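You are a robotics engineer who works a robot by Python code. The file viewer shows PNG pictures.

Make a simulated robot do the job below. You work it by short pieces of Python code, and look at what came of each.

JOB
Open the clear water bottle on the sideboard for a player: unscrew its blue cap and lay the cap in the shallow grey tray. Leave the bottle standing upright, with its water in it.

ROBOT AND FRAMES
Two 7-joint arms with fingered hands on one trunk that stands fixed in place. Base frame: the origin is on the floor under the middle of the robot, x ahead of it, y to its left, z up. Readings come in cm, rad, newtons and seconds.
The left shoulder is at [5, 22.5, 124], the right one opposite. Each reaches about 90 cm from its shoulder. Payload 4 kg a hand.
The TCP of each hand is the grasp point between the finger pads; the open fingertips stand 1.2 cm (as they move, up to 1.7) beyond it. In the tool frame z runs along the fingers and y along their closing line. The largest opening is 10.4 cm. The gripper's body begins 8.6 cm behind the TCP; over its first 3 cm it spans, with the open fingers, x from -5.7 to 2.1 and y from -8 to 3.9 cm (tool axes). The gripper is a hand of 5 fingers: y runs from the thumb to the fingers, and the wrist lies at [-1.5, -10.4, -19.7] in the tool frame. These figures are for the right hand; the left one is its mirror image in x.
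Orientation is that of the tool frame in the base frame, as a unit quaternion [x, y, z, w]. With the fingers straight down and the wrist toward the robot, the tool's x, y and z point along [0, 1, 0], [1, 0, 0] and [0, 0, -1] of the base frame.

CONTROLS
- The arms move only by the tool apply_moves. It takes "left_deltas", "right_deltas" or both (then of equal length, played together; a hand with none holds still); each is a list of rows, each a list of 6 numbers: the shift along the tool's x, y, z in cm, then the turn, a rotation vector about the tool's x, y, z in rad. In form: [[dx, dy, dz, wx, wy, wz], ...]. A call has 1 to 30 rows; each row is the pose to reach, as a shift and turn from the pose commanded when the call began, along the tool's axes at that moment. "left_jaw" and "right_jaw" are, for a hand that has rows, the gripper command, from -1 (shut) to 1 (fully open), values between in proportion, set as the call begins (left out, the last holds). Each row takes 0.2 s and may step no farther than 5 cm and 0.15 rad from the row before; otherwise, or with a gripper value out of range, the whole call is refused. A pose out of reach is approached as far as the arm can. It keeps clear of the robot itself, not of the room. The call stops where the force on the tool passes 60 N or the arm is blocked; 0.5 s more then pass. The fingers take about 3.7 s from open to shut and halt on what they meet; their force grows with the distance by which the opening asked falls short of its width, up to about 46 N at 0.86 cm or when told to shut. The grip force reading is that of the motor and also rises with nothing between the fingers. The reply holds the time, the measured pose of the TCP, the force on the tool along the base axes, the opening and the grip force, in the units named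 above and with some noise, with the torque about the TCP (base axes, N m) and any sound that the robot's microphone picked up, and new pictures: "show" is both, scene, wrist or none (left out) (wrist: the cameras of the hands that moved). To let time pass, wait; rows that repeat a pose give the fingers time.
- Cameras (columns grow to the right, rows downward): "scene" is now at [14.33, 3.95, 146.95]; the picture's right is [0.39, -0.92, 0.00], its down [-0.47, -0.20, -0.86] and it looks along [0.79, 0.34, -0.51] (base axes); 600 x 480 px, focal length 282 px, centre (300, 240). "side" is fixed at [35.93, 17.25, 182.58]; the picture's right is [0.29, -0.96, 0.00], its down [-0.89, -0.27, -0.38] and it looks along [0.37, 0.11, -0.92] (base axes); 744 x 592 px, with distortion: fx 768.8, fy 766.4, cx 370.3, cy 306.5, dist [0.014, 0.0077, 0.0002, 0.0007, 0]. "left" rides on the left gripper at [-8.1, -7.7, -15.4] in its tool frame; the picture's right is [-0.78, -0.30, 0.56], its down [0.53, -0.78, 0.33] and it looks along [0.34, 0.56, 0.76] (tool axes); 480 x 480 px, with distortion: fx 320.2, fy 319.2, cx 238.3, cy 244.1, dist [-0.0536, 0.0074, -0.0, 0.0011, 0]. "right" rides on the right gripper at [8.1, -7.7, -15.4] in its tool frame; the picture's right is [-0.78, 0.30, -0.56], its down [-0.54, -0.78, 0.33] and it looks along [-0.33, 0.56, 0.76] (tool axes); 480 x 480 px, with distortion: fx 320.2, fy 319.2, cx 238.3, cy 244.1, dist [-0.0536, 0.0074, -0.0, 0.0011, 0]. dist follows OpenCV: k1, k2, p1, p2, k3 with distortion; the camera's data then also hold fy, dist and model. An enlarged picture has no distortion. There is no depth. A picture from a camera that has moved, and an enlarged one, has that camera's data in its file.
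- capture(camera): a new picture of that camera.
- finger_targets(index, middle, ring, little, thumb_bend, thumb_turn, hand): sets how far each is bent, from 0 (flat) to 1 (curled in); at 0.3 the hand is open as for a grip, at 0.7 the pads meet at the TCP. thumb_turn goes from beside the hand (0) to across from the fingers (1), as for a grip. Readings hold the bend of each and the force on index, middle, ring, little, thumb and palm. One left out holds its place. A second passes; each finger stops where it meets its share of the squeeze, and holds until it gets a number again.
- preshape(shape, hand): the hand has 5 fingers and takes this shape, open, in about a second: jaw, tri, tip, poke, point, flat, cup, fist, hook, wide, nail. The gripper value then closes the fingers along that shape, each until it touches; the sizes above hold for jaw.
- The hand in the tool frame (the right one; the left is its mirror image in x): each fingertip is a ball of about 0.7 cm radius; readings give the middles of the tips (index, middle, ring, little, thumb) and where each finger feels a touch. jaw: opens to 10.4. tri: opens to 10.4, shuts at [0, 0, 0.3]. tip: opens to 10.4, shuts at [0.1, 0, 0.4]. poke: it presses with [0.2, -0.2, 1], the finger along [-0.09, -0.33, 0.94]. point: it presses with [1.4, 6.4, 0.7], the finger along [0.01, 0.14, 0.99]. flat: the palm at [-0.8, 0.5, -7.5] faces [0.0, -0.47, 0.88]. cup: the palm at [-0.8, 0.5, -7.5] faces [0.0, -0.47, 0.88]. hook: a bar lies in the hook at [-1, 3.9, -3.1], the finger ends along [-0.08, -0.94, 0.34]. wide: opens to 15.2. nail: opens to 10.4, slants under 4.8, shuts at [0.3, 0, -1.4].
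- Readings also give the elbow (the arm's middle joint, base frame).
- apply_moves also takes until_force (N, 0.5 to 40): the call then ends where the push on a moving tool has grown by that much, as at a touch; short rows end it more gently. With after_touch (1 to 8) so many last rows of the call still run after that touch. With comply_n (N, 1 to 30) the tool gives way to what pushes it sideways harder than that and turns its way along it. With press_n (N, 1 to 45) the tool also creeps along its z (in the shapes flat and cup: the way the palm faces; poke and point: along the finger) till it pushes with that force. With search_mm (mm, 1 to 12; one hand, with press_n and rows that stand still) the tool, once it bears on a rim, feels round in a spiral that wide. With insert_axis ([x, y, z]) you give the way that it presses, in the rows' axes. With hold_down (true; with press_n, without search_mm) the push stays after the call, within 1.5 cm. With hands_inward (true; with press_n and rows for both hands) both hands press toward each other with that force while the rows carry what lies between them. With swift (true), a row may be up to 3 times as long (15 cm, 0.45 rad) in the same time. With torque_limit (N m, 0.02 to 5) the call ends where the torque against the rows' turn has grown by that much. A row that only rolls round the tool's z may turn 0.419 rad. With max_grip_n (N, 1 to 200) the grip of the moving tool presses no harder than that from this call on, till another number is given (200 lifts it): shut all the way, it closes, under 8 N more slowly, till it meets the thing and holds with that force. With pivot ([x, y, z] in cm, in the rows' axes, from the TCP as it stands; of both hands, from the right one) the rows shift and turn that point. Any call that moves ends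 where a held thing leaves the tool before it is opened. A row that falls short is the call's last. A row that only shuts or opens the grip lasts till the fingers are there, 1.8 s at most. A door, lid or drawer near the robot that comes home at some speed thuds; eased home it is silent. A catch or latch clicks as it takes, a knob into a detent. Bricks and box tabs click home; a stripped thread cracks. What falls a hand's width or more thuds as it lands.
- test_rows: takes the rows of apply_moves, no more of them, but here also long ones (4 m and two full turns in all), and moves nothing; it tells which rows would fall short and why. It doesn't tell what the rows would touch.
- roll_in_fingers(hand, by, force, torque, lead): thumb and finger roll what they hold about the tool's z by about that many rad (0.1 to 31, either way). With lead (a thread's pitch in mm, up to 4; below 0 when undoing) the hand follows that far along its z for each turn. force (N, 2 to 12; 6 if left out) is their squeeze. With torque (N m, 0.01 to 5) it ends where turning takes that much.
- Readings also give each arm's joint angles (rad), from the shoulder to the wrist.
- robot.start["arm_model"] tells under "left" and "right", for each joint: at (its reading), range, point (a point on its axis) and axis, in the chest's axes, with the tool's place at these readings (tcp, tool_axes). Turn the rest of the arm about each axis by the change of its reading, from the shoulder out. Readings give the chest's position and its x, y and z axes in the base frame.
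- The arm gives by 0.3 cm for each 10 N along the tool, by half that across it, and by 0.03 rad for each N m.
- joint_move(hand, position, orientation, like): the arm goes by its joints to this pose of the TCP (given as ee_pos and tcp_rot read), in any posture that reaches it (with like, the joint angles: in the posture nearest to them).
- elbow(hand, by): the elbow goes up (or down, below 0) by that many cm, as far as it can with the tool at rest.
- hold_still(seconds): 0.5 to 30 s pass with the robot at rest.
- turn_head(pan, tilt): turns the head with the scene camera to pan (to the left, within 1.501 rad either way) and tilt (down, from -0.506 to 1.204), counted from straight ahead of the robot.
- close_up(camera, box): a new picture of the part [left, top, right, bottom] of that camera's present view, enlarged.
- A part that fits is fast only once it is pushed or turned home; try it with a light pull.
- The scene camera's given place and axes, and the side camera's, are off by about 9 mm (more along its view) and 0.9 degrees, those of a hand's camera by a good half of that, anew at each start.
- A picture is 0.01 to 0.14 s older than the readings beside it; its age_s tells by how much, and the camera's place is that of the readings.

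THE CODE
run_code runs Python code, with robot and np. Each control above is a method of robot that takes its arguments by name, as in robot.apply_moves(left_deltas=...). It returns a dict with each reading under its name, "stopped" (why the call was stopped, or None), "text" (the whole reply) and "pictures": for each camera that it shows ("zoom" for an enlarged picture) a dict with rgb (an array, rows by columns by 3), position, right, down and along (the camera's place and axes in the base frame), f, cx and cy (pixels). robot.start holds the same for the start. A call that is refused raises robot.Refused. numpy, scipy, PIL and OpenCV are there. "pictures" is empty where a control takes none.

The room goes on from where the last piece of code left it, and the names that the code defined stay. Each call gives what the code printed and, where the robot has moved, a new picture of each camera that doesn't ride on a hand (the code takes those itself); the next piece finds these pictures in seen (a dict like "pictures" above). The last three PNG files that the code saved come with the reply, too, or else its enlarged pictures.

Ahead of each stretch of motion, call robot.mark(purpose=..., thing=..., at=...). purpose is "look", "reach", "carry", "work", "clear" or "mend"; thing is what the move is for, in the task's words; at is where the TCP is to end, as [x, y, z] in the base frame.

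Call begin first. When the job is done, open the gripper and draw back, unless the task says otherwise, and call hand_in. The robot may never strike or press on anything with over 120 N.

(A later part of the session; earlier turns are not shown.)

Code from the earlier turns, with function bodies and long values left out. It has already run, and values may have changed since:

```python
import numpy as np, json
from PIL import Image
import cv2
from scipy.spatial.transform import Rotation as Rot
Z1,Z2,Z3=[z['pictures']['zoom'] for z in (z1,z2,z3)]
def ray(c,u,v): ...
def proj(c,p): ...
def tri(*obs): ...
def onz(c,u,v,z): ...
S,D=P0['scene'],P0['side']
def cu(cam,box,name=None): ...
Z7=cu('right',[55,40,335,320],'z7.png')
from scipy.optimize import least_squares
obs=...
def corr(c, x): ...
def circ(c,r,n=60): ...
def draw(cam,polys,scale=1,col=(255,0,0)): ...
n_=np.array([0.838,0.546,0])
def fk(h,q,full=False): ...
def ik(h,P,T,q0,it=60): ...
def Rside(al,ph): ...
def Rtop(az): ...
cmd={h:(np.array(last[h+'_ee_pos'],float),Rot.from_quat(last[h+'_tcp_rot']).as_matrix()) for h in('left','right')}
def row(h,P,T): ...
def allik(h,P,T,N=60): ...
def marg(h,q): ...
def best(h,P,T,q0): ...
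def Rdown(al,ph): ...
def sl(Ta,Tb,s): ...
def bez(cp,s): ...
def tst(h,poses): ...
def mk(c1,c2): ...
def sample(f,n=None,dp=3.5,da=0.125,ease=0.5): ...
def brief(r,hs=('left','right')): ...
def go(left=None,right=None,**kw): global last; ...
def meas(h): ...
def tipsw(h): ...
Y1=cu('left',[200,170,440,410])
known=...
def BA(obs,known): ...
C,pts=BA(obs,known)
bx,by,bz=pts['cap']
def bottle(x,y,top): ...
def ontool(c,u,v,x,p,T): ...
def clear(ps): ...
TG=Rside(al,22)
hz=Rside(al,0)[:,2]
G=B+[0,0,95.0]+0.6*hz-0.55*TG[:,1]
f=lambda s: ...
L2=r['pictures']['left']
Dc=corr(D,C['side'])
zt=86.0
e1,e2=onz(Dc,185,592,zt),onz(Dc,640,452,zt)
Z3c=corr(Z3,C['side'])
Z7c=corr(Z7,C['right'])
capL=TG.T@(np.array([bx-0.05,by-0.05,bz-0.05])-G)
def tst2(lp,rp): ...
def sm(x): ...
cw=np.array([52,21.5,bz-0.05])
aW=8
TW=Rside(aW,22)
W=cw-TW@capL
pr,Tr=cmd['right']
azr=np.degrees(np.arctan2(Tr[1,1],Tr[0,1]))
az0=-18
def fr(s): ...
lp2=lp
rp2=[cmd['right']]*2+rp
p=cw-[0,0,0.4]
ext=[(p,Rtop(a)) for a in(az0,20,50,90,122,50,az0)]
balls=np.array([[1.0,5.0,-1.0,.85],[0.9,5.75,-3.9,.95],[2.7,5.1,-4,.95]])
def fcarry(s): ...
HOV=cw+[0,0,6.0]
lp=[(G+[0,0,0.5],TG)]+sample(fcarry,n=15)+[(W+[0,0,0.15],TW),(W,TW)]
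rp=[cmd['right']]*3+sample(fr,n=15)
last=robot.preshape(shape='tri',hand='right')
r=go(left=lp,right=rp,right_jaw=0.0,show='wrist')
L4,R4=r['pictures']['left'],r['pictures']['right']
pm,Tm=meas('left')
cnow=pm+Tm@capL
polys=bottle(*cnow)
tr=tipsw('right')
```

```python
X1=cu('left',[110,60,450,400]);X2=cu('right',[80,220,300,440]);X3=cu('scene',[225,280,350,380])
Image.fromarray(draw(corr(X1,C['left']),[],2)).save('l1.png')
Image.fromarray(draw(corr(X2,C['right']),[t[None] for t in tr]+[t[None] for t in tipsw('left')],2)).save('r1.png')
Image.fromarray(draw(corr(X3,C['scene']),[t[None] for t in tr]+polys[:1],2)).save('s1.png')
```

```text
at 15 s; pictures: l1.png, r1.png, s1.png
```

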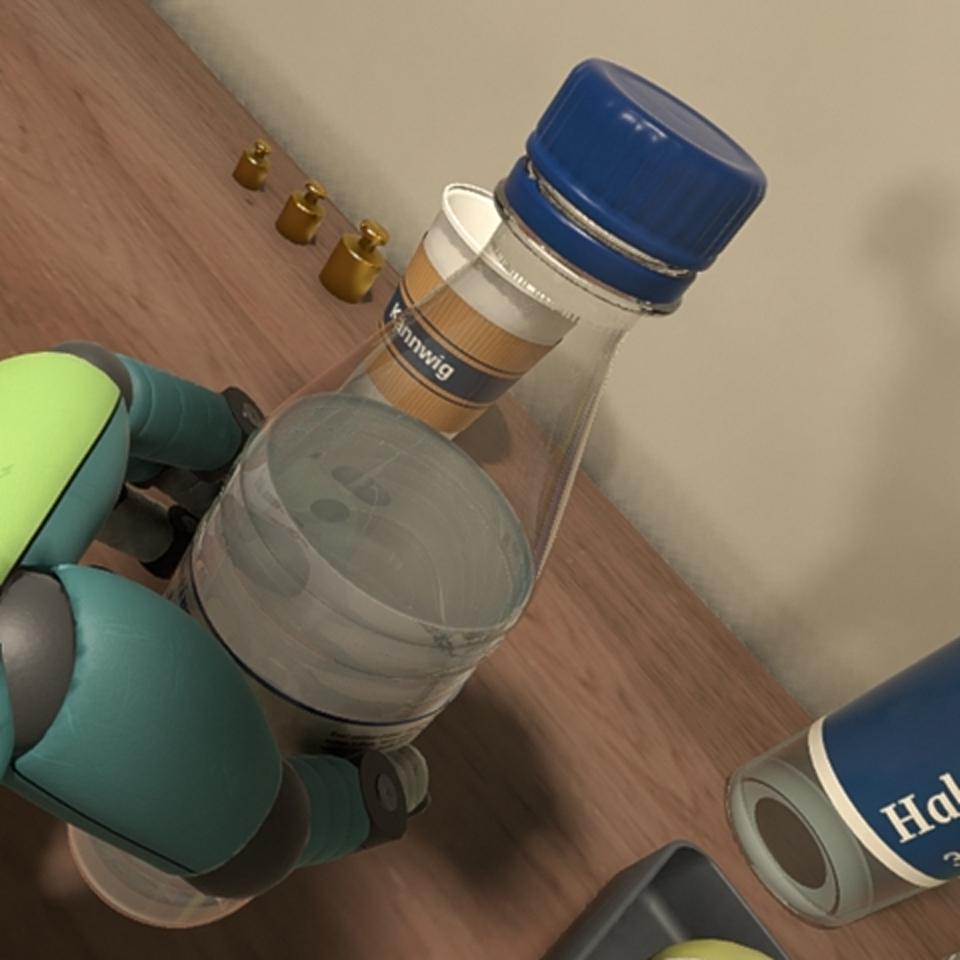

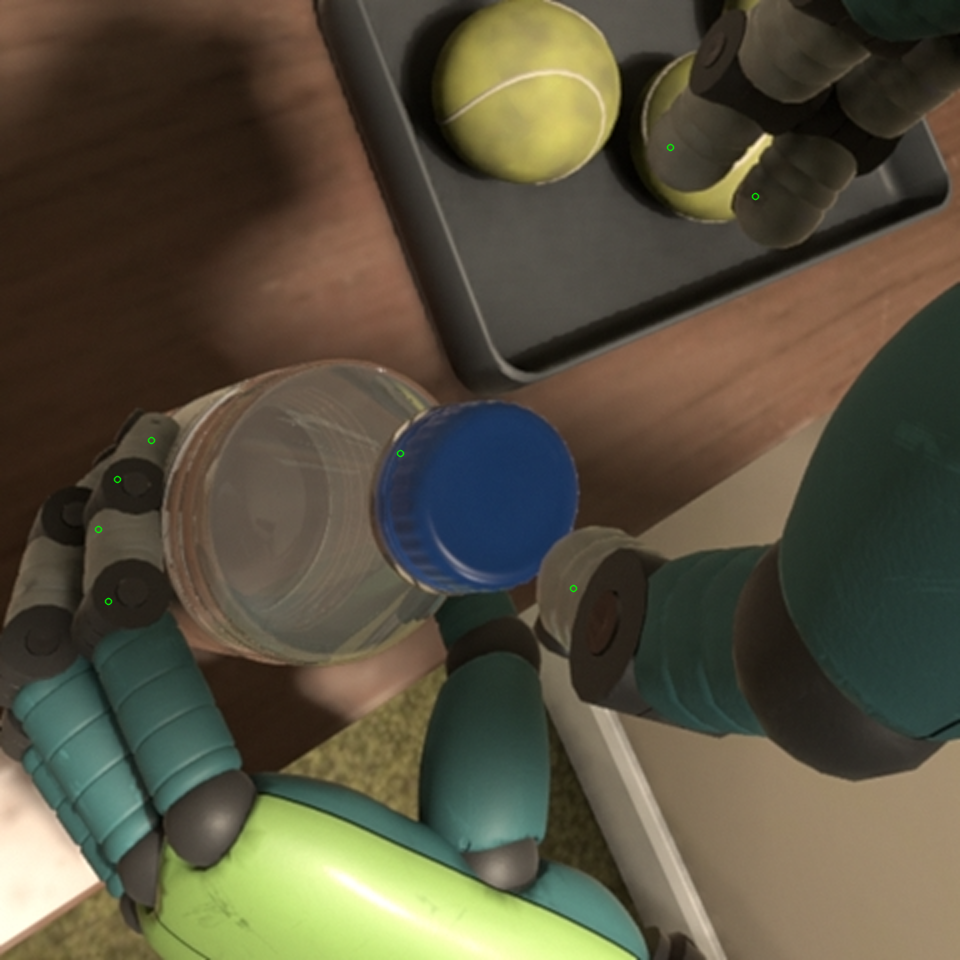

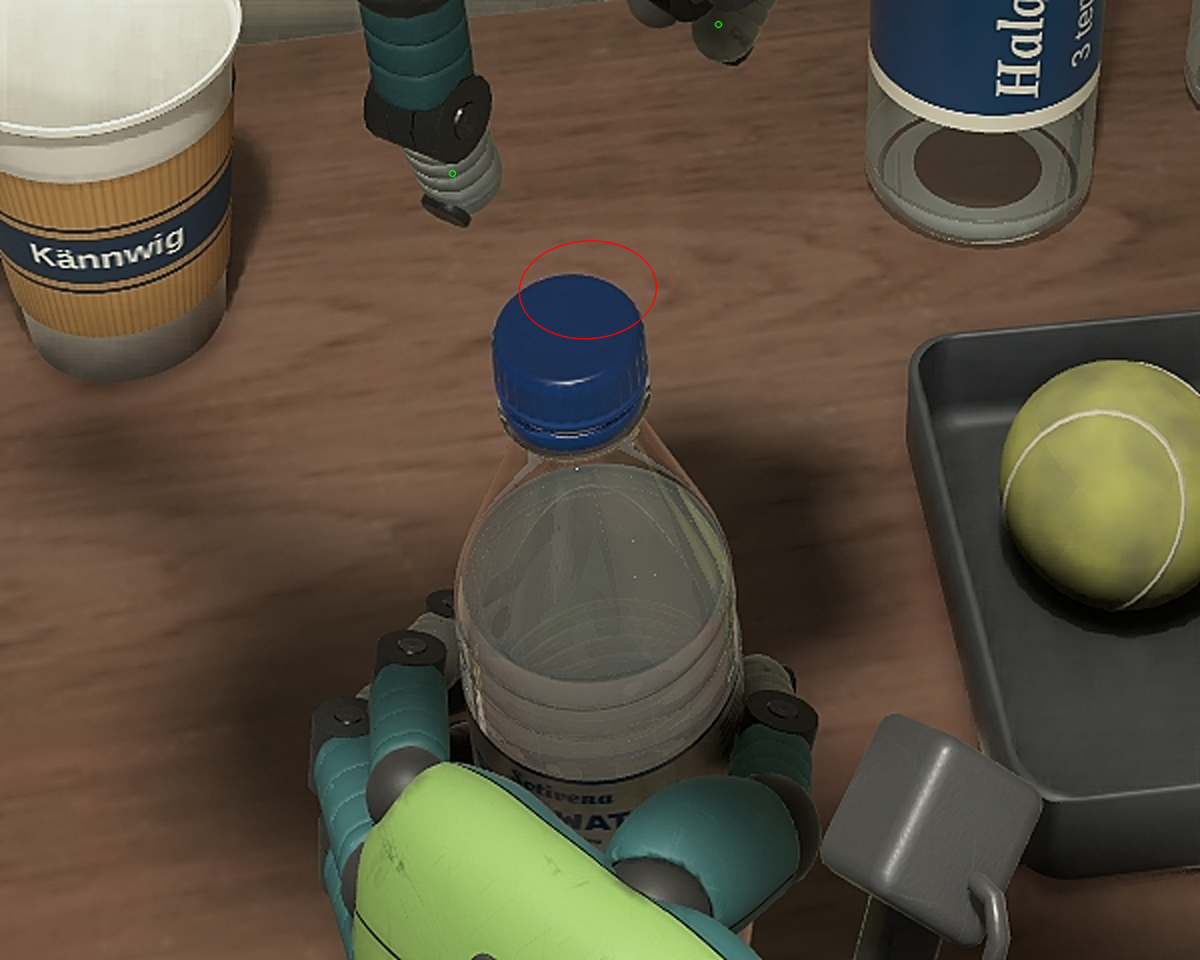

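```python
obs['cap2']=[('left',X1,680/2,119/2),('right',X2,495/2,490/2),('scene',X3,569/2,326/2)]
obs['b1'].append(('right',X2,527/2,91/2))
obs['w1'].append(('left',X1,375/2,228/2));obs['w2'].append(('left',X1,316/2,187/2));obs['w3'].append(('left',X1,263/2,145/2))
known+=[('right',X2,tr[0],690/2,148/2),('right',X2,tr[1],776/2,205/2),('right',X2,tr[4],592/2,590/2),('scene',X3,tr[4],462/2,176/2),('scene',X3,tr[1],724/2,30/2)]
C,pts=BA(obs,known)
def axis_(a,b):
    v=np.array([a,b,1.]);return v/np.linalg.norm(v)
def ring(top,ax,d,r,n=240):
    u=np.cross(ax,[0,1,0]);u/=np.linalg.norm(u);v=np.cross(ax,u);t=np.linspace(0,2*np.pi,n)
    return top-d*ax+r*(np.outer(np.cos(t),u)+np.outer(np.sin(t),v))
def dist_ring(c,uvs,top,ax,d,r):
    out=[]
    for u,v in uvs:
        o,dd=ray(c,u,v);cen=top-d*ax;p=o+dd*((cen-o)@ax)/(dd@ax)
        out.append(np.linalg.norm(p-cen)-r)
    return out
# reference: upright bottle before the grip
up=np.array([0,0,1.])
lab0=[(corr(Y1,C['left']),np.array([(285,480),(305,555),(360,632),(420,672),(465,680)])/2),(corr(L2,C['left']),np.array([(383,515),(410,575),(470,625),(525,639)])/2),(corr(Z1,C['scene']),[(250,236),(275,246),(300,245),(330,233)])]
s=least_squares(lambda x:np.concatenate([dist_ring(c,u,pts['cap'],up,x[0],x[1]) for c,u in lab0]),[10.3,3.2]);print('label ring',s.x,s.fun.round(2));dl,rl=s.x
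base0=[(corr(L2,C['left']),np.array([(265,720),(290,762),(340,784),(380,773)])/2),(corr(Z1,C['scene']),[(262,364),(300,380),(340,367)]),(corr(Z2,C['side']),[(320,503),(390,531),(460,503)])]
s=least_squares(lambda x:np.concatenate([dist_ring(c,u,pts['cap'],up,x[0],x[1]) for c,u in base0]),[21,3.1]);print('base ring',s.x,s.fun.round(2));db,rb=s.x
lab=[(corr(X1,C['left']),np.array([(188,590),(230,655),(290,703),(360,722),(425,717)])/2),(corr(X3,C['scene']),np.array([(480,738),(530,771),(600,781),(670,765),(720,722)])/2)]
base=[(corr(X1,C['left']),np.array([(70,840),(105,900),(170,926),(230,913)])/2)]
top=pts['cap2']
s=least_squares(lambda x:np.concatenate([dist_ring(c,u,top,axis_(*x),dl,rl) for c,u in lab]+[dist_ring(c,u,top,axis_(*x),db,rb) for c,u in base]),[0,0])
ax=axis_(*s.x);print('axis',ax,np.degrees(np.arccos(ax[2])),s.fun.round(2),'base',top-21.5*ax)
def bottle2(top,ax): return [ring(top,ax,0.1,1.4),ring(top,ax,1.3,1.55),ring(top,ax,dl,rl),ring(top,ax,8.6,rl),ring(top,ax,db,rb)]
pl=bottle2(top,ax)
Image.fromarray(np.hstack([draw(corr(X1,C['left']),pl),draw(corr(X2,C['right']),pl),draw(corr(X3,C['scene']),pl)])).save('o1.png')
```

```text
cost 30.538452360202488 73
scene [ 0.475 -0.482  0.211  0.008  0.013  0.01 ]
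side [ 0.221  0.323 -0.742 -0.006 -0.001 -0.002]
left [ 0.362  0.356 -0.653  0.005  0.001 -0.   ]
right [-0.067 -0.206 -0.319 -0.001  0.004  0.008]
cap [ 73.89  36.46 107.52] [0.08 0.09 0.09]
blue [ 82.04  21.77 107.69] [0.18 0.08 0.18]
green [ 90.56  12.92 107.23] [0.26 0.1  0.25]
cup [66.   44.42 97.17] [0.14 0.19 0.23]
b1 [67.67 13.37 89.5 ] [0.11 0.08 0.21]
b2 [68.14  5.28 89.53] [0.22 0.1  0.4 ]
b3 [74.6   1.02 89.33] [0.28 0.12 0.43]
w1 [64.89 55.58 90.29] [0.12 0.19 0.21]
w2 [62.21 59.74 89.32] [0.12 0.21 0.22]
w3 [59.47 63.94 88.57] [0.11 0.23 0.23]
W [71.43 34.86 95.52] [0.09 0.1  0.14]
corner [107.11   7.61  84.75] [2.88 0.22 2.17]
cap2 [ 50.89  21.67 107.54] [0.06 0.06 0.08]
label ring [10.55657536  3.04756527] [ 0.04 -0.13 -0.09 -0.04  0.02 -0.01 -0.18 -0.19 -0.07  0.38  0.3   0.09
 -0.12]
base ring [21.45502564  2.96396123] [-0.13 -0.11 -0.03  0.03  0.1   0.03  0.05  0.07 -0.02  0.02]
axis [-0.07533472  0.00566364  0.99714222] 4.332670275719572 [ 0.16  0.01 -0.01 -0.08  0.06  0.18  0.13  0.1   0.21  0.22 -0.16 -0.14
 -0.08  0.09] base [52.50666429 21.55010784 86.10231157]
at 15 s; pictures: o1.png
```

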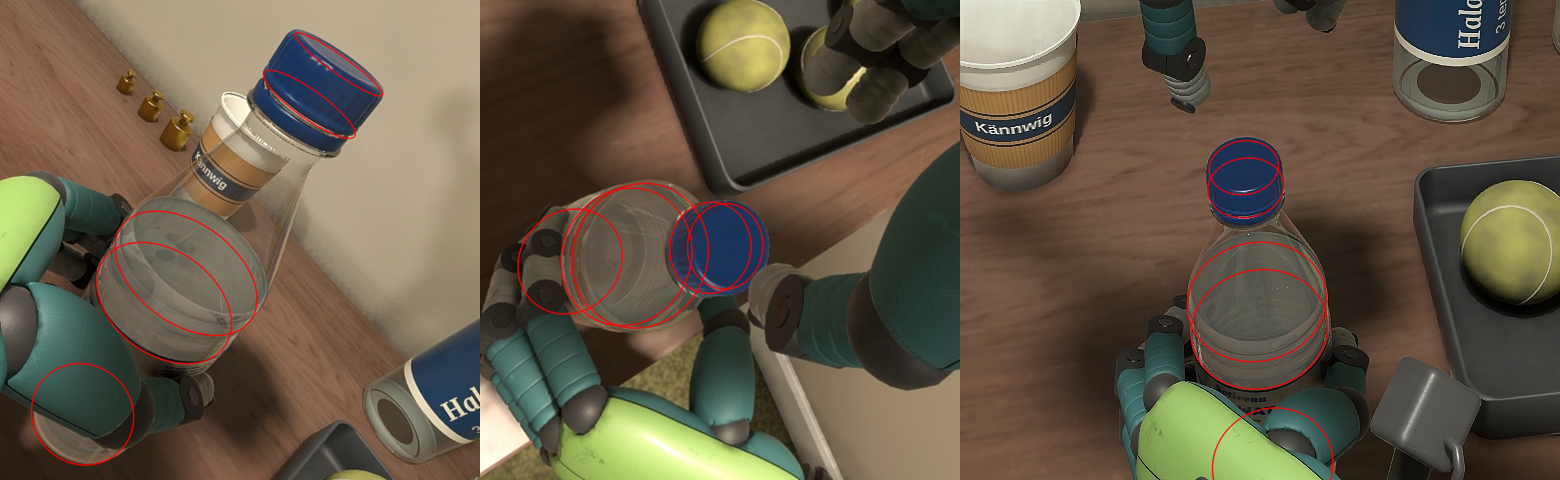

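```python
rv=np.cross(ax,up);rv=rv/np.linalg.norm(rv)*np.radians(4.6)
piv=np.array([49.8,21.75,85.9]);p0_,T0_=cmd['left']
def fl(s):
    Rm=Rot.from_rotvec(rv*s).as_matrix();return piv+Rm@(p0_-piv)+[0,0,0.04*s],Rm@T0_
capn=piv+Rot.from_rotvec(rv).as_matrix()@(top-piv);print(capn)
CG=np.array([capn[0]-0.12,capn[1]-0.1,107.4])
lp=[fl(s) for s in(.25,.55,.85,1,1,1)]
p1=cmd['right'][0]
rp=[(p1+(CG-p1)*s,Rtop(az0)) for s in(.08,.26,.48,.7,.9,1)]
t=tst2(lp,rp);print(t)
if t.startswith('every'):
    robot.mark(purpose='reach',thing='blue cap',at=[float(v) for v in CG])
    r=go(left=lp,right=rp)
def look3():
    global X1,X2,X3
    X1=cu('left',[140,10,480,350]);X2=cu('right',[130,220,330,420]);X3=cu('scene',[235,270,335,350])
look3()
pl=bottle2(capn,up);tr=tipsw('right');pl+=[t[None] for t in tr[[0,1,4]]]
Image.fromarray(draw(corr(X1,C['left']),pl,2)).save('l1.png')
Image.fromarray(draw(corr(X2,C['right']),pl,2)).save('r1.png')
Image.fromarray(draw(corr(X3,C['scene']),pl,2)).save('s1.png')
```

```text
[ 52.61415787  21.54202651 107.38376335]
every row is in reach
left fingertips at the last pose, as now bent (base frame): [[53.6, 24.5, 95.1], [52.9, 24.8, 93.7], [51.7, 24.7, 92.3], [50.1, 23.9, 91.5], [54.2, 18.3, 94.6]]
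right fingertips at the last pose, as now bent (base frame): [[55.8, 21.2, 106.9], [55.4, 19.6, 106.9], [51.1, 19.3, 112.8], [50.6, 18.2, 113.5], [49.3, 22.5, 107.0]]
t 16.4 stopped None
left {'ee_pos': [53.59, 21.13, 94.93], 'tcp_rot': [-0.052, 0.848, 0.046, 0.526], 'contact_force': [0.9, 0.3, 5.9], 'torque': [0.14, 0.05, 0.01], 'gripper_width': 4.7, 'grasp_force': 28.0, 'shape': 'jaw', 'bend': [0.48, 0.47, 0.46, 0.52, 0.55, 1.0], 'finger forces': [13.3, 7.1, 4.5, 0.7, 25.0, 0.0], 'fingertips': [[-0.64, 3.5, 0.46], [1.17, 3.75, 0.44], [2.72, 3.94, 0.03], [4.27, 3.36, -1.17], [-0.07, -2.73, 0.28]], 'touch': [[-0.61, 3.17, 0.31], [1.13, 3.29, 0.28], [2.59, 3.48, 0.11], [4.12, 2.88, -0.94], [0.05, -2.26, 0.19]], 'joint angles': [0.155, 0.136, -0.569, 1.962, -1.004, -1.646, 2.391], 'elbow': [12.13, 26.21, 89.99]}
right {'ee_pos': [52.37, 21.56, 107.34], 'tcp_rot': [0.809, 0.588, 0.001, -0.001], 'contact_force': [0.2, -0.2, 0.7], 'torque': [-0.01, 0.0, 0.01], 'gripper_width': 5.09, 'grasp_force': 0.1, 'shape': 'tri', 'bend': [0.5, 0.5, 0.95, 0.96, 0.52, 1.0], 'finger forces': [0.0, 0.1, 0.0, 0.0, 0.1, 0.1], 'fingertips': [[0.84, 3.18, 0.47], [-0.82, 3.28, 0.44], [-2.51, -0.69, -5.58], [-3.69, -0.77, -6.23], [-0.02, -3.44, 0.3]], 'joint angles': [1.721, -0.325, -1.648, 1.168, 1.122, -1.653, 1.787], 'elbow': [37.14, -9.45, 129.03]}
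{"left joints allow a turn about the tool's z of": [4.712, -0.698], "right joints allow a turn about the tool's z of": [0.175, -2.618]}
at 16 s; pictures: scene, side, l1.png, r1.png, s1.png
```

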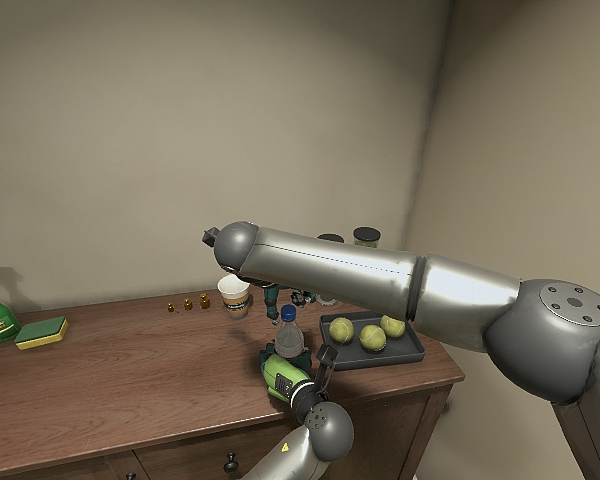

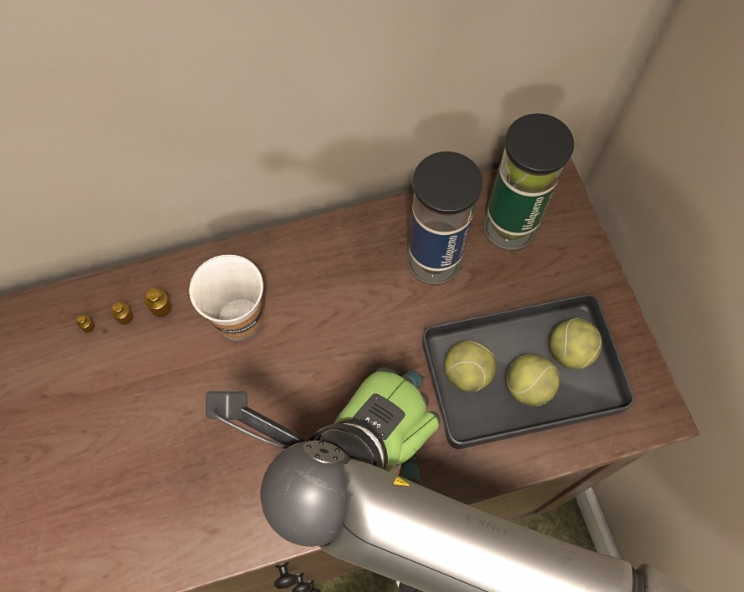

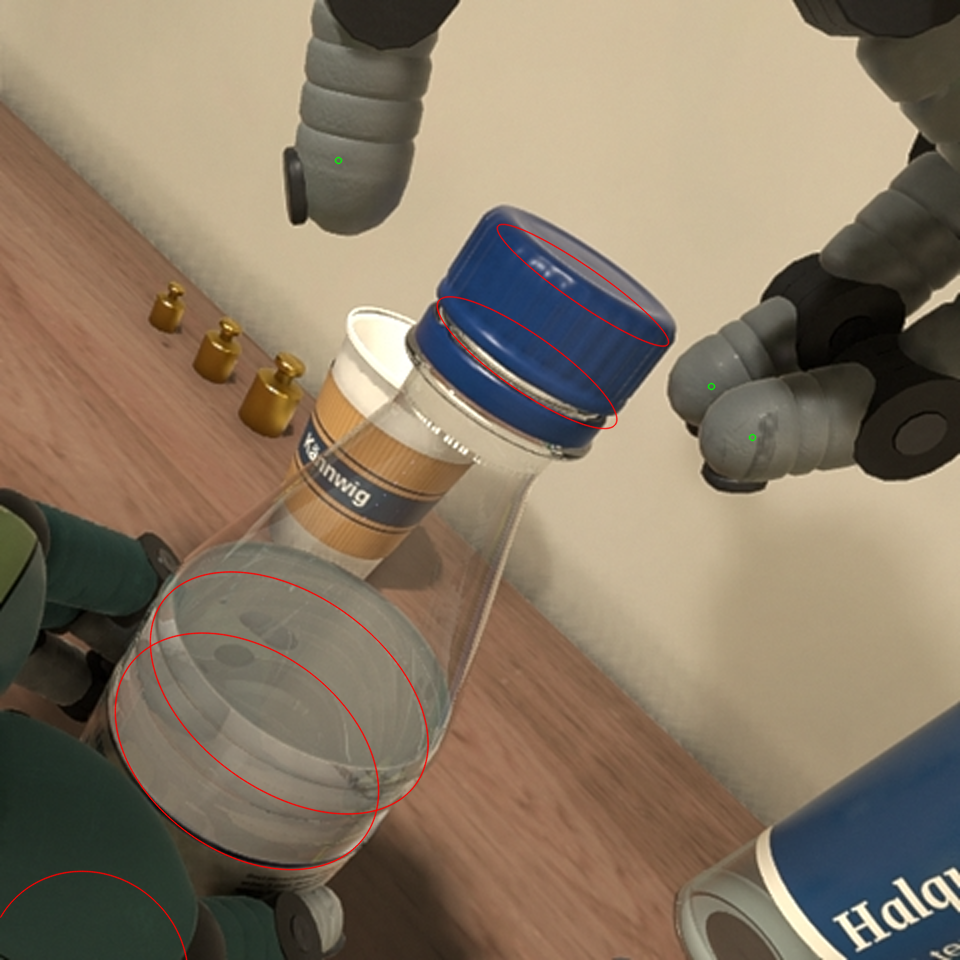

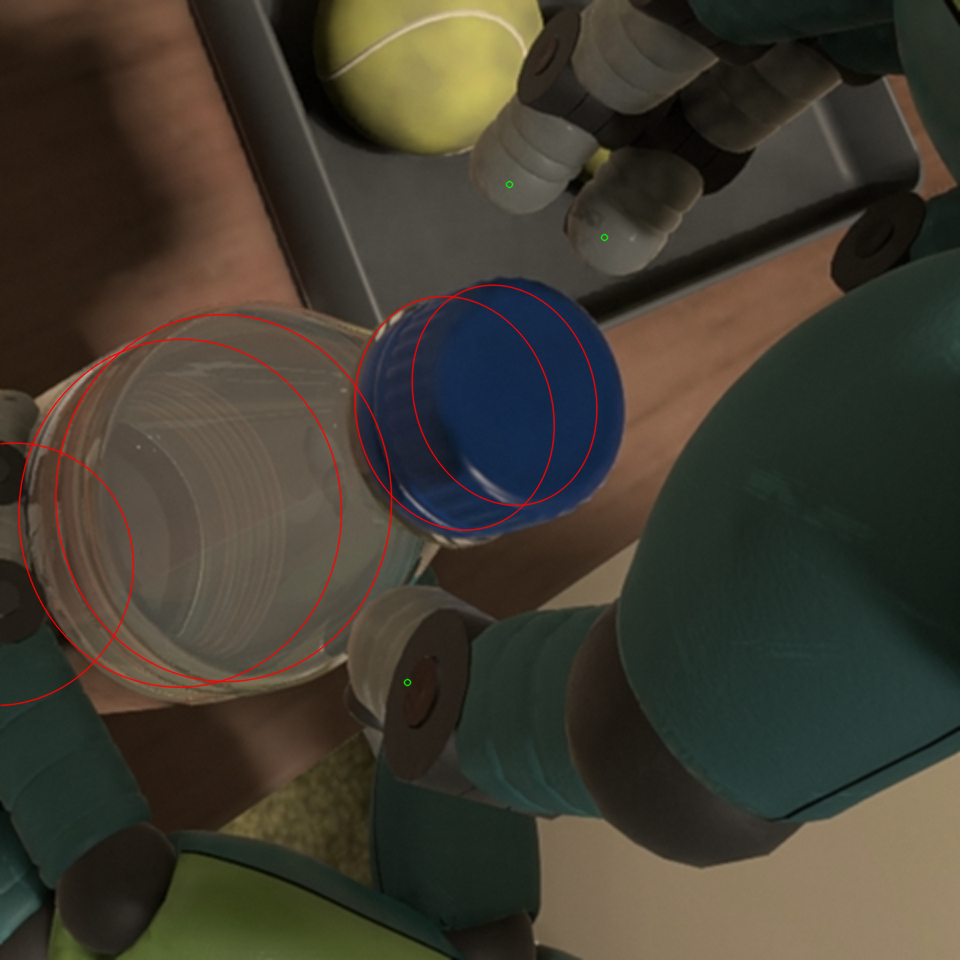

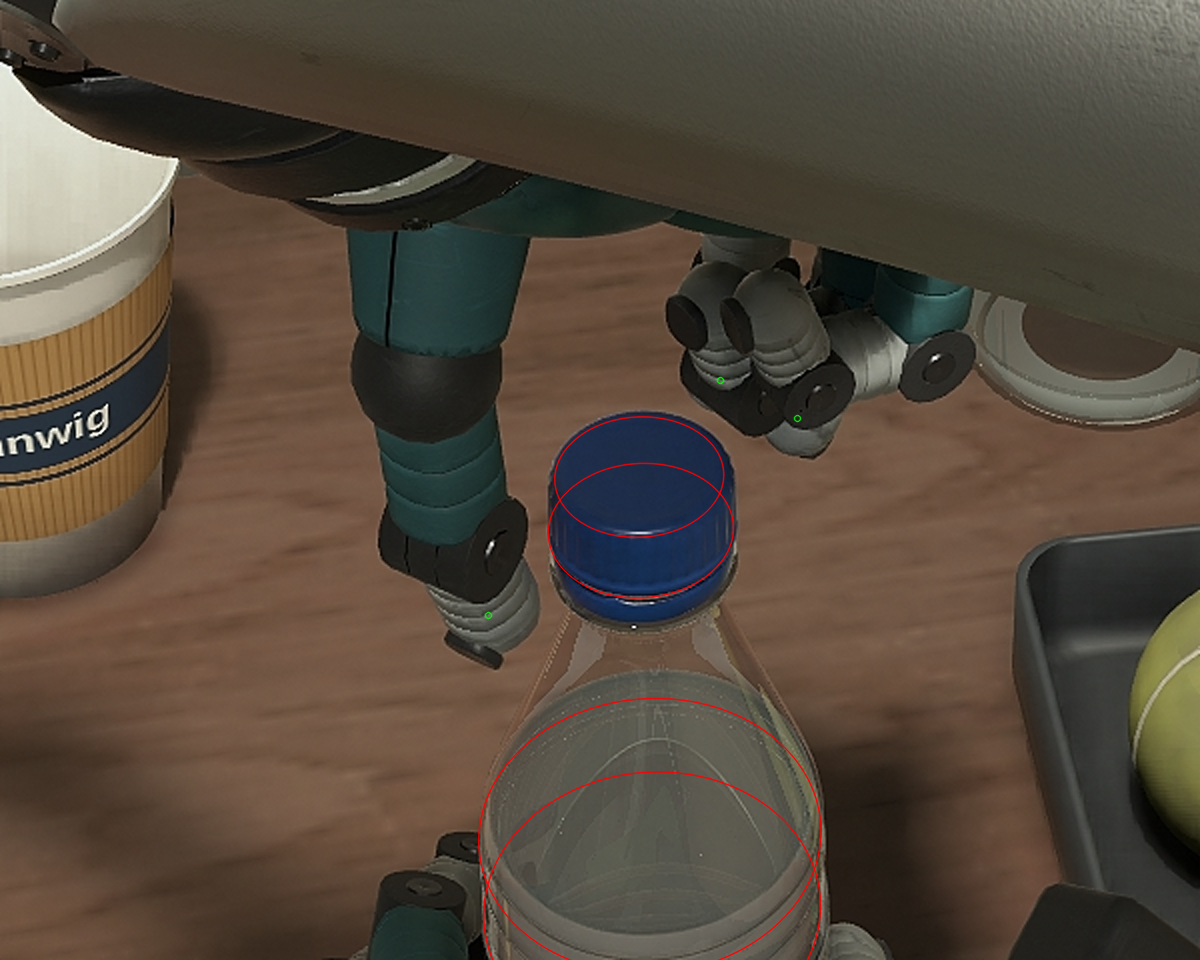

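```python
print(tri((corr(X1,C['left']),589/2,270/2),(corr(X2,C['right']),528/2,392/2),(corr(X3,C['scene']),641/2,471/2)))
r=go(right=[cmd['right']],right_jaw=-1,max_grip_n=35)
def show3(name='o1.png'):
    look3()
    Image.fromarray(np.hstack([X1['rgb'],X2['rgb'],X3['rgb']])).save(name)
show3();brief(last,['left'])
```

```text
(array([ 52.54,  21.44, 107.5 ]), [0.05, 0.08, 0.03])
t 18.3 stopped None
right {'ee_pos': [52.45, 21.45, 107.37], 'tcp_rot': [0.809, 0.588, 0.002, -0.002], 'contact_force': [-1.3, -0.6, -0.3], 'mean force': [0.02, -0.24, 0.16], 'torque': [0.0, -0.02, -0.01], 'gripper_width': 2.26, 'grasp_force': 26.1, 'shape': 'tri', 'bend': [0.62, 0.61, 0.98, 0.99, 0.6, 1.0], 'finger forces': [11.3, 12.2, 0.1, 0.0, 22.7, 0.0], 'fingertips': [[0.81, 1.82, 0.24], [-0.92, 1.88, 0.32], [-2.58, -0.68, -6.08], [-3.6, -0.67, -6.56], [-0.07, -1.95, 0.31]], 'touch': [[0.62, 1.43, 0.32], [-0.73, 1.45, 0.33], None, None, [0.0, -1.55, 0.11]], 'joint angles': [1.721, -0.323, -1.649, 1.171, 1.122, -1.653, 1.789], 'elbow': [37.14, -9.45, 129.03]}
{"right joints allow a turn about the tool's z of": [0.175, -2.618]}
t 18.3 stopped None
left {'ee_pos': [53.59, 21.13, 94.92], 'tcp_rot': [-0.052, 0.848, 0.045, 0.525], 'contact_force': [0.2, -1.0, 5.7], 'mean force': [0.92, 0.19, 6.18], 'torque': [0.15, 0.07, -0.03], 'gripper_width': 4.69, 'grasp_force': 27.7, 'shape': 'jaw', 'bend': [0.49, 0.47, 0.46, 0.52, 0.55, 1.0], 'finger forces': [14.4, 6.9, 4.6, 0.6, 25.2, 0.0], 'fingertips': [[-0.64, 3.5, 0.46], [1.17, 3.75, 0.44], [2.67, 3.81, 0.0], [4.16, 3.36, -1.26], [-0.07, -2.73, 0.28]], 'touch': [[-0.57, 3.05, 0.35], [1.01, 3.41, 0.37], [2.56, 3.4, 0.16], [3.91, 3.02, -0.99], [0.04, -2.27, 0.17]], 'joint angles': [0.155, 0.134, -0.569, 1.962, -1.004, -1.646, 2.391], 'elbow': [12.34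, 26.35, 90.0]}
{"right joints allow a turn about the tool's z of": [0.175, -2.618]}
at 18 s; pictures: scene, side, o1.png
```

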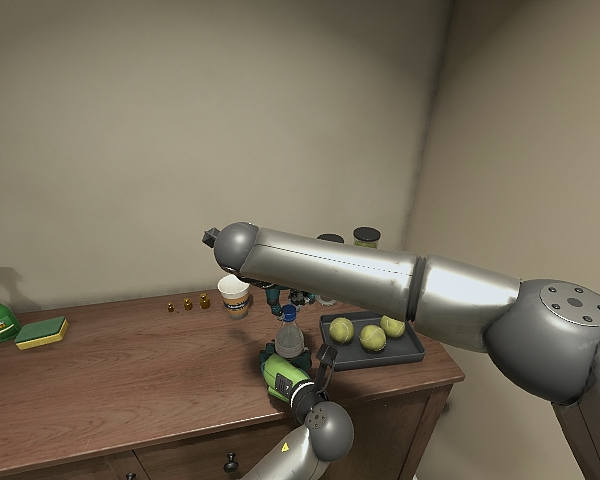

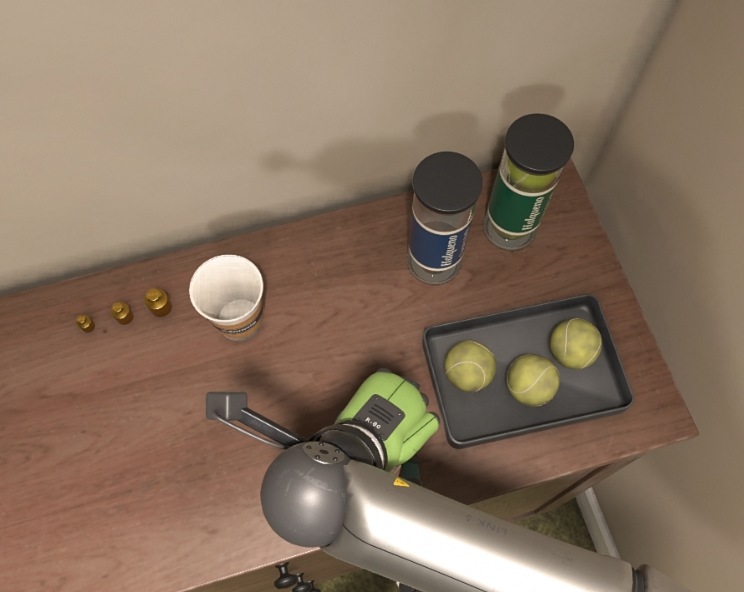

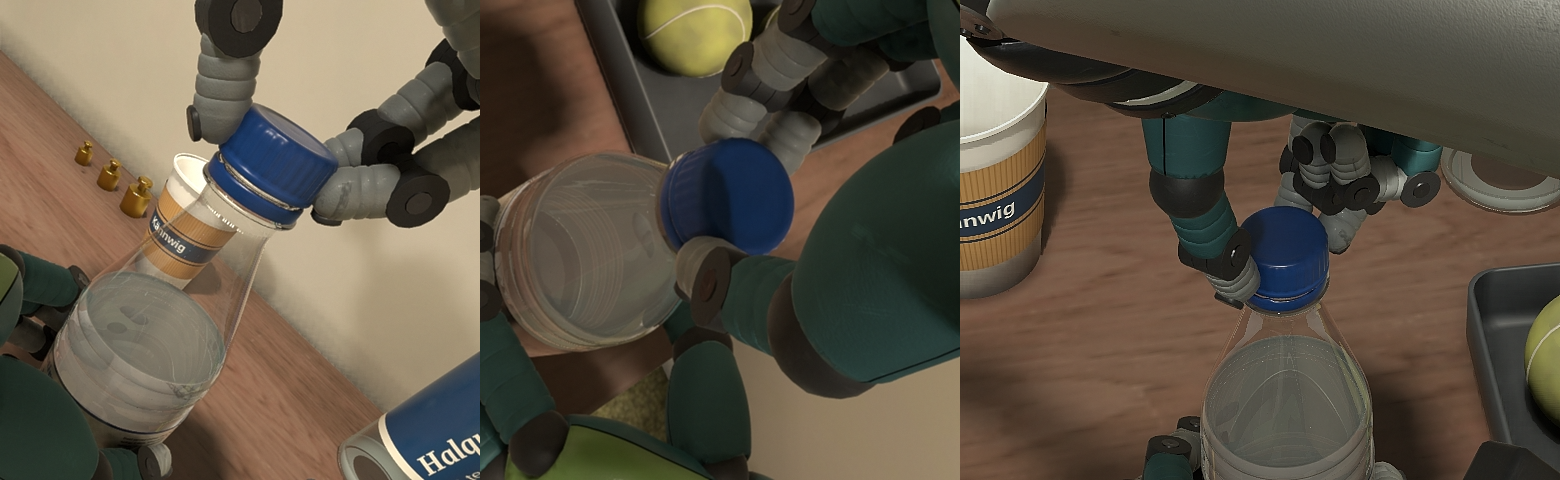

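```python
robot.mark(purpose='work',thing='blue cap',at=[float(v) for v in CG])
A0=cu('left',[150,50,450,350]);S0=cu('scene',[255,300,325,385])
rp=[(CG+[0,0,0.3*(a)/360],Rtop(az0+a)) for a in(3,8,14,21,28,35)]
r=go(right=rp,torque_limit=1.0);brief(last,['left'])
A1=cu('left',[150,50,450,350]);S1=cu('scene',[255,300,325,385])
Image.fromarray(cv2.resize(np.hstack([A0['rgb'],A1['rgb']]),None,fx=1.7,fy=1.7,interpolation=cv2.INTER_CUBIC)).save('o1.png')
Image.fromarray(np.hstack([S0['rgb'],S1['rgb']])).save('o2.png')
```

```text
t 20.0 stopped None
right {'ee_pos': [52.53, 21.45, 107.22], 'tcp_rot': [0.597, 0.802, 0.0, 0.0], 'contact_force': [-0.6, -0.4, 0.6], 'torque': [-0.02, -0.06, -0.3], 'gripper_width': 2.08, 'grasp_force': 34.7, 'shape': 'tri', 'bend': [0.61, 0.65, 1.0, 1.0, 0.61, 0.97], 'finger forces': [17.4, 18.7, 0.0, 0.0, 36.5, 0.1], 'fingertips': [[0.52, 1.88, 0.41], [-1.28, 1.52, 0.21], [-2.39, -0.44, -6.51], [-3.73, -0.5, -7.05], [0.99, -1.7, 0.21]], 'touch': [[0.44, 1.47, 0.34], [-1.05, 1.16, 0.15], None, None, [0.7, -1.27, 0.12]], 'joint angles': [1.656, -0.133, -1.578, 1.388, 1.042, -1.368, 1.295], 'elbow': [38.94, -15.87, 127.04]}
{"right joints allow a turn about the tool's z of": [0.698, -1.92]}
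t 20.0 stopped None
left {'ee_pos': [53.57, 21.17, 94.9], 'tcp_rot': [-0.054, 0.848, 0.046, 0.525], 'contact_force': [2.7, -1.3, 4.4], 'torque': [0.15, 0.07, 0.19], 'gripper_width': 4.65, 'grasp_force': 27.6, 'shape': 'jaw', 'bend': [0.49, 0.47, 0.47, 0.52, 0.55, 1.0], 'finger forces': [13.2, 6.5, 4.5, 0.2, 26.0, 0.0], 'fingertips': [[-0.64, 3.45, 0.42], [1.17, 3.75, 0.44], [2.67, 3.81, 0.0], [4.16, 3.36, -1.26], [-0.07, -2.73, 0.28]], 'touch': [[-0.68, 3.02, 0.39], [1.08, 3.24, 0.28], [2.63, 3.42, 0.04], None, [-0.13, -2.46, 0.12]], 'joint angles': [0.157, 0.133, -0.567, 1.96, -1.005, -1.651, 2.391], 'elbow': [12.34, 26.35, 90.0]}
{"right joints allow a turn about the tool's z of": [0.698, -1.92]}
at 20 s; pictures: scene, side, o1.png, o2.png
```

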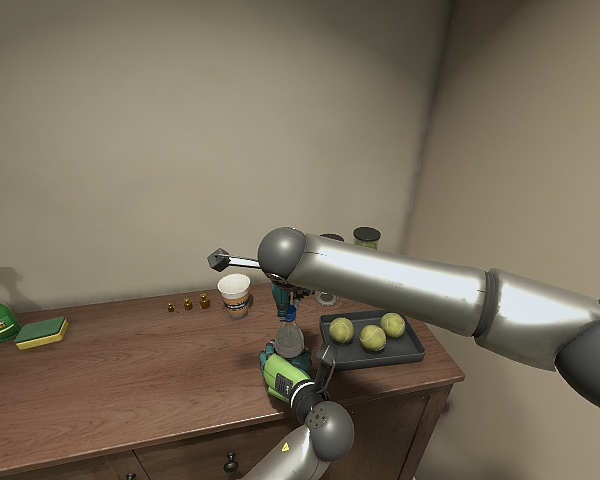

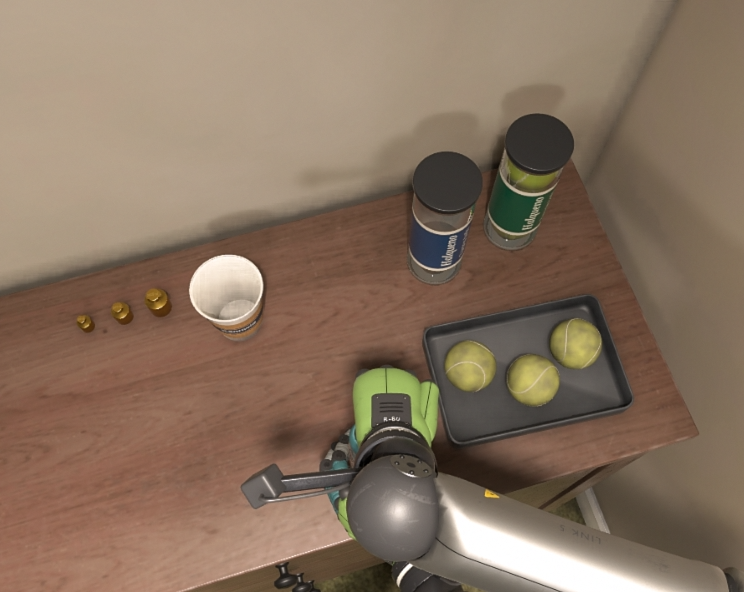

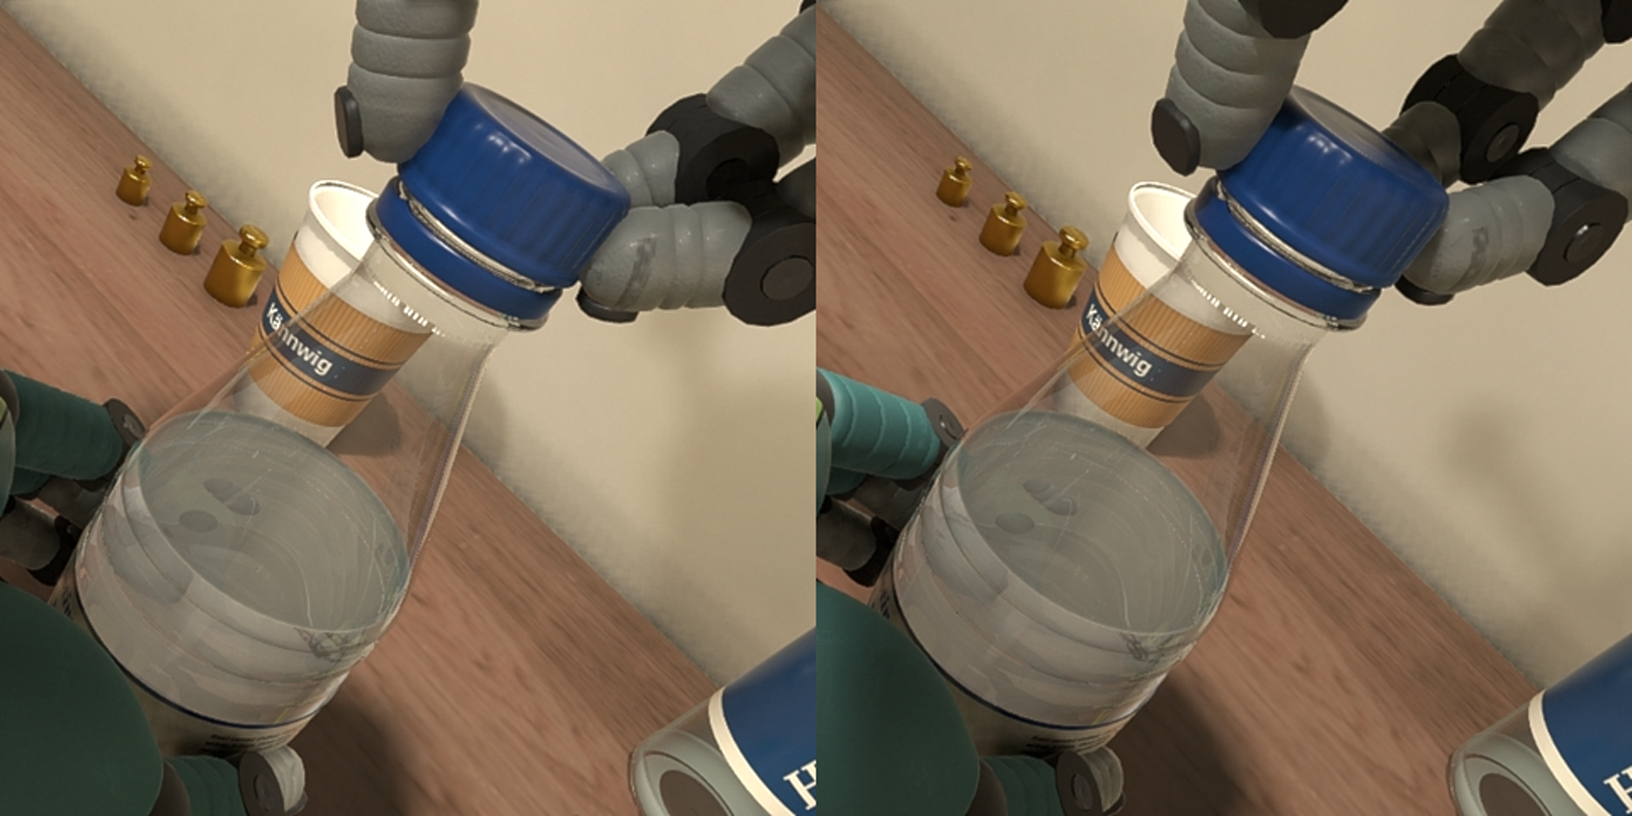

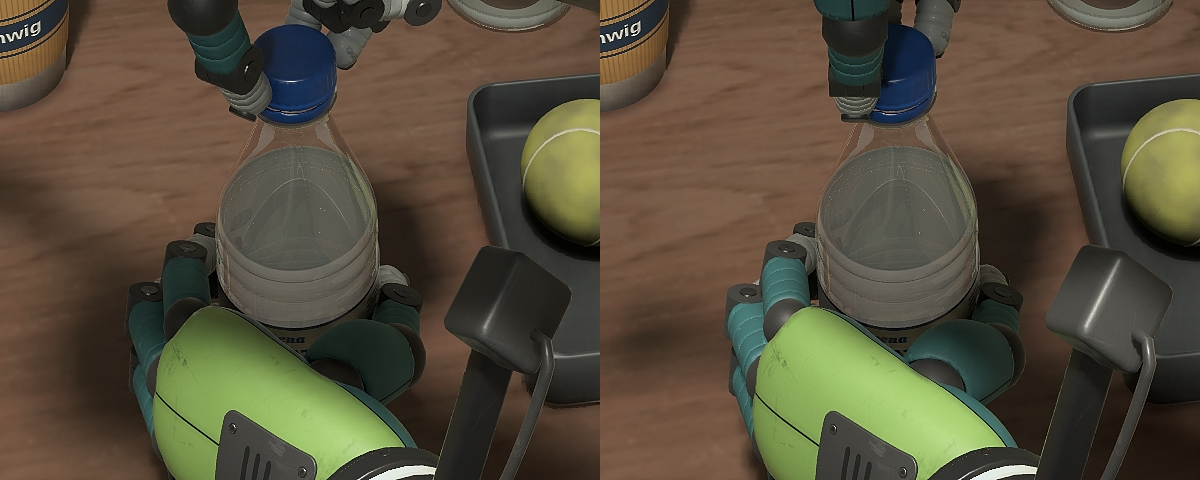

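```python
rp=[(CG+[0,0,0.3*(a)/360],Rtop(az0+a)) for a in(41,48,55)]
r=go(right=rp,torque_limit=0.8);brief(last,['left'])
A0=A1;A1=cu('left',[150,50,450,350]);X2=cu('right',[130,220,330,420])
Image.fromarray(cv2.resize(np.hstack([A1['rgb'],X2['rgb']]),None,fx=1.7,fy=1.7,interpolation=cv2.INTER_CUBIC)).save('o1.png')
```

```text
t 21.1 stopped None
right {'ee_pos': [52.45, 21.33, 107.33], 'tcp_rot': [0.451, 0.892, 0.0, 0.0], 'contact_force': [-3.0, 0.4, 0.2], 'torque': [-0.05, 0.05, -0.42], 'gripper_width': 1.75, 'grasp_force': 34.9, 'shape': 'tri', 'bend': [0.64, 0.64, 1.0, 1.0, 0.62, 0.96], 'finger forces': [13.5, 30.4, 0.1, 0.0, 43.7, 0.1], 'fingertips': [[1.17, 1.5, 0.3], [-0.99, 1.6, 0.29], [-2.39, -0.44, -6.51], [-3.73, -0.5, -7.05], [1.19, -1.6, 0.22]], 'touch': [[0.98, 1.26, 0.28], [-0.73, 1.25, 0.28], None, None, [0.85, -1.26, 0.18]], 'joint angles': [1.634, -0.054, -1.555, 1.421, 1.124, -1.176, 0.941], 'elbow': [39.67, -18.61, 126.36]}
{"right joints allow a turn about the tool's z of": [1.047, -1.571]}
t 21.1 stopped None
left {'ee_pos': [53.58, 20.98, 94.87], 'tcp_rot': [-0.056, 0.849, 0.048, 0.524], 'contact_force': [3.8, -0.6, 3.4], 'torque': [0.1, 0.16, 0.42], 'gripper_width': 4.48, 'grasp_force': 28.2, 'shape': 'jaw', 'bend': [0.52, 0.48, 0.47, 0.51, 0.55, 1.0], 'finger forces': [13.3, 4.2, 4.1, 2.2, 26.6, 0.0], 'fingertips': [[-0.7, 3.11, 0.3], [1.05, 3.63, 0.31], [2.75, 3.69, 0.03], [4.29, 3.46, -1.21], [-0.35, -2.44, 0.15]], 'touch': [[-0.62, 2.94, -0.18], [1.17, 3.15, 0.04], [2.69, 3.29, 0.03], [4.16, 3.06, -1.1], [-0.11, -2.36, -0.7]], 'joint angles': [0.159, 0.129, -0.567, 1.953, -1.005, -1.655, 2.393], 'elbow': [12.42, 25.91, 90.16]}
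{"right joints allow a turn about the tool's z of": [1.047, -1.571]}
at 21 s; pictures: scene, side, o1.png
```

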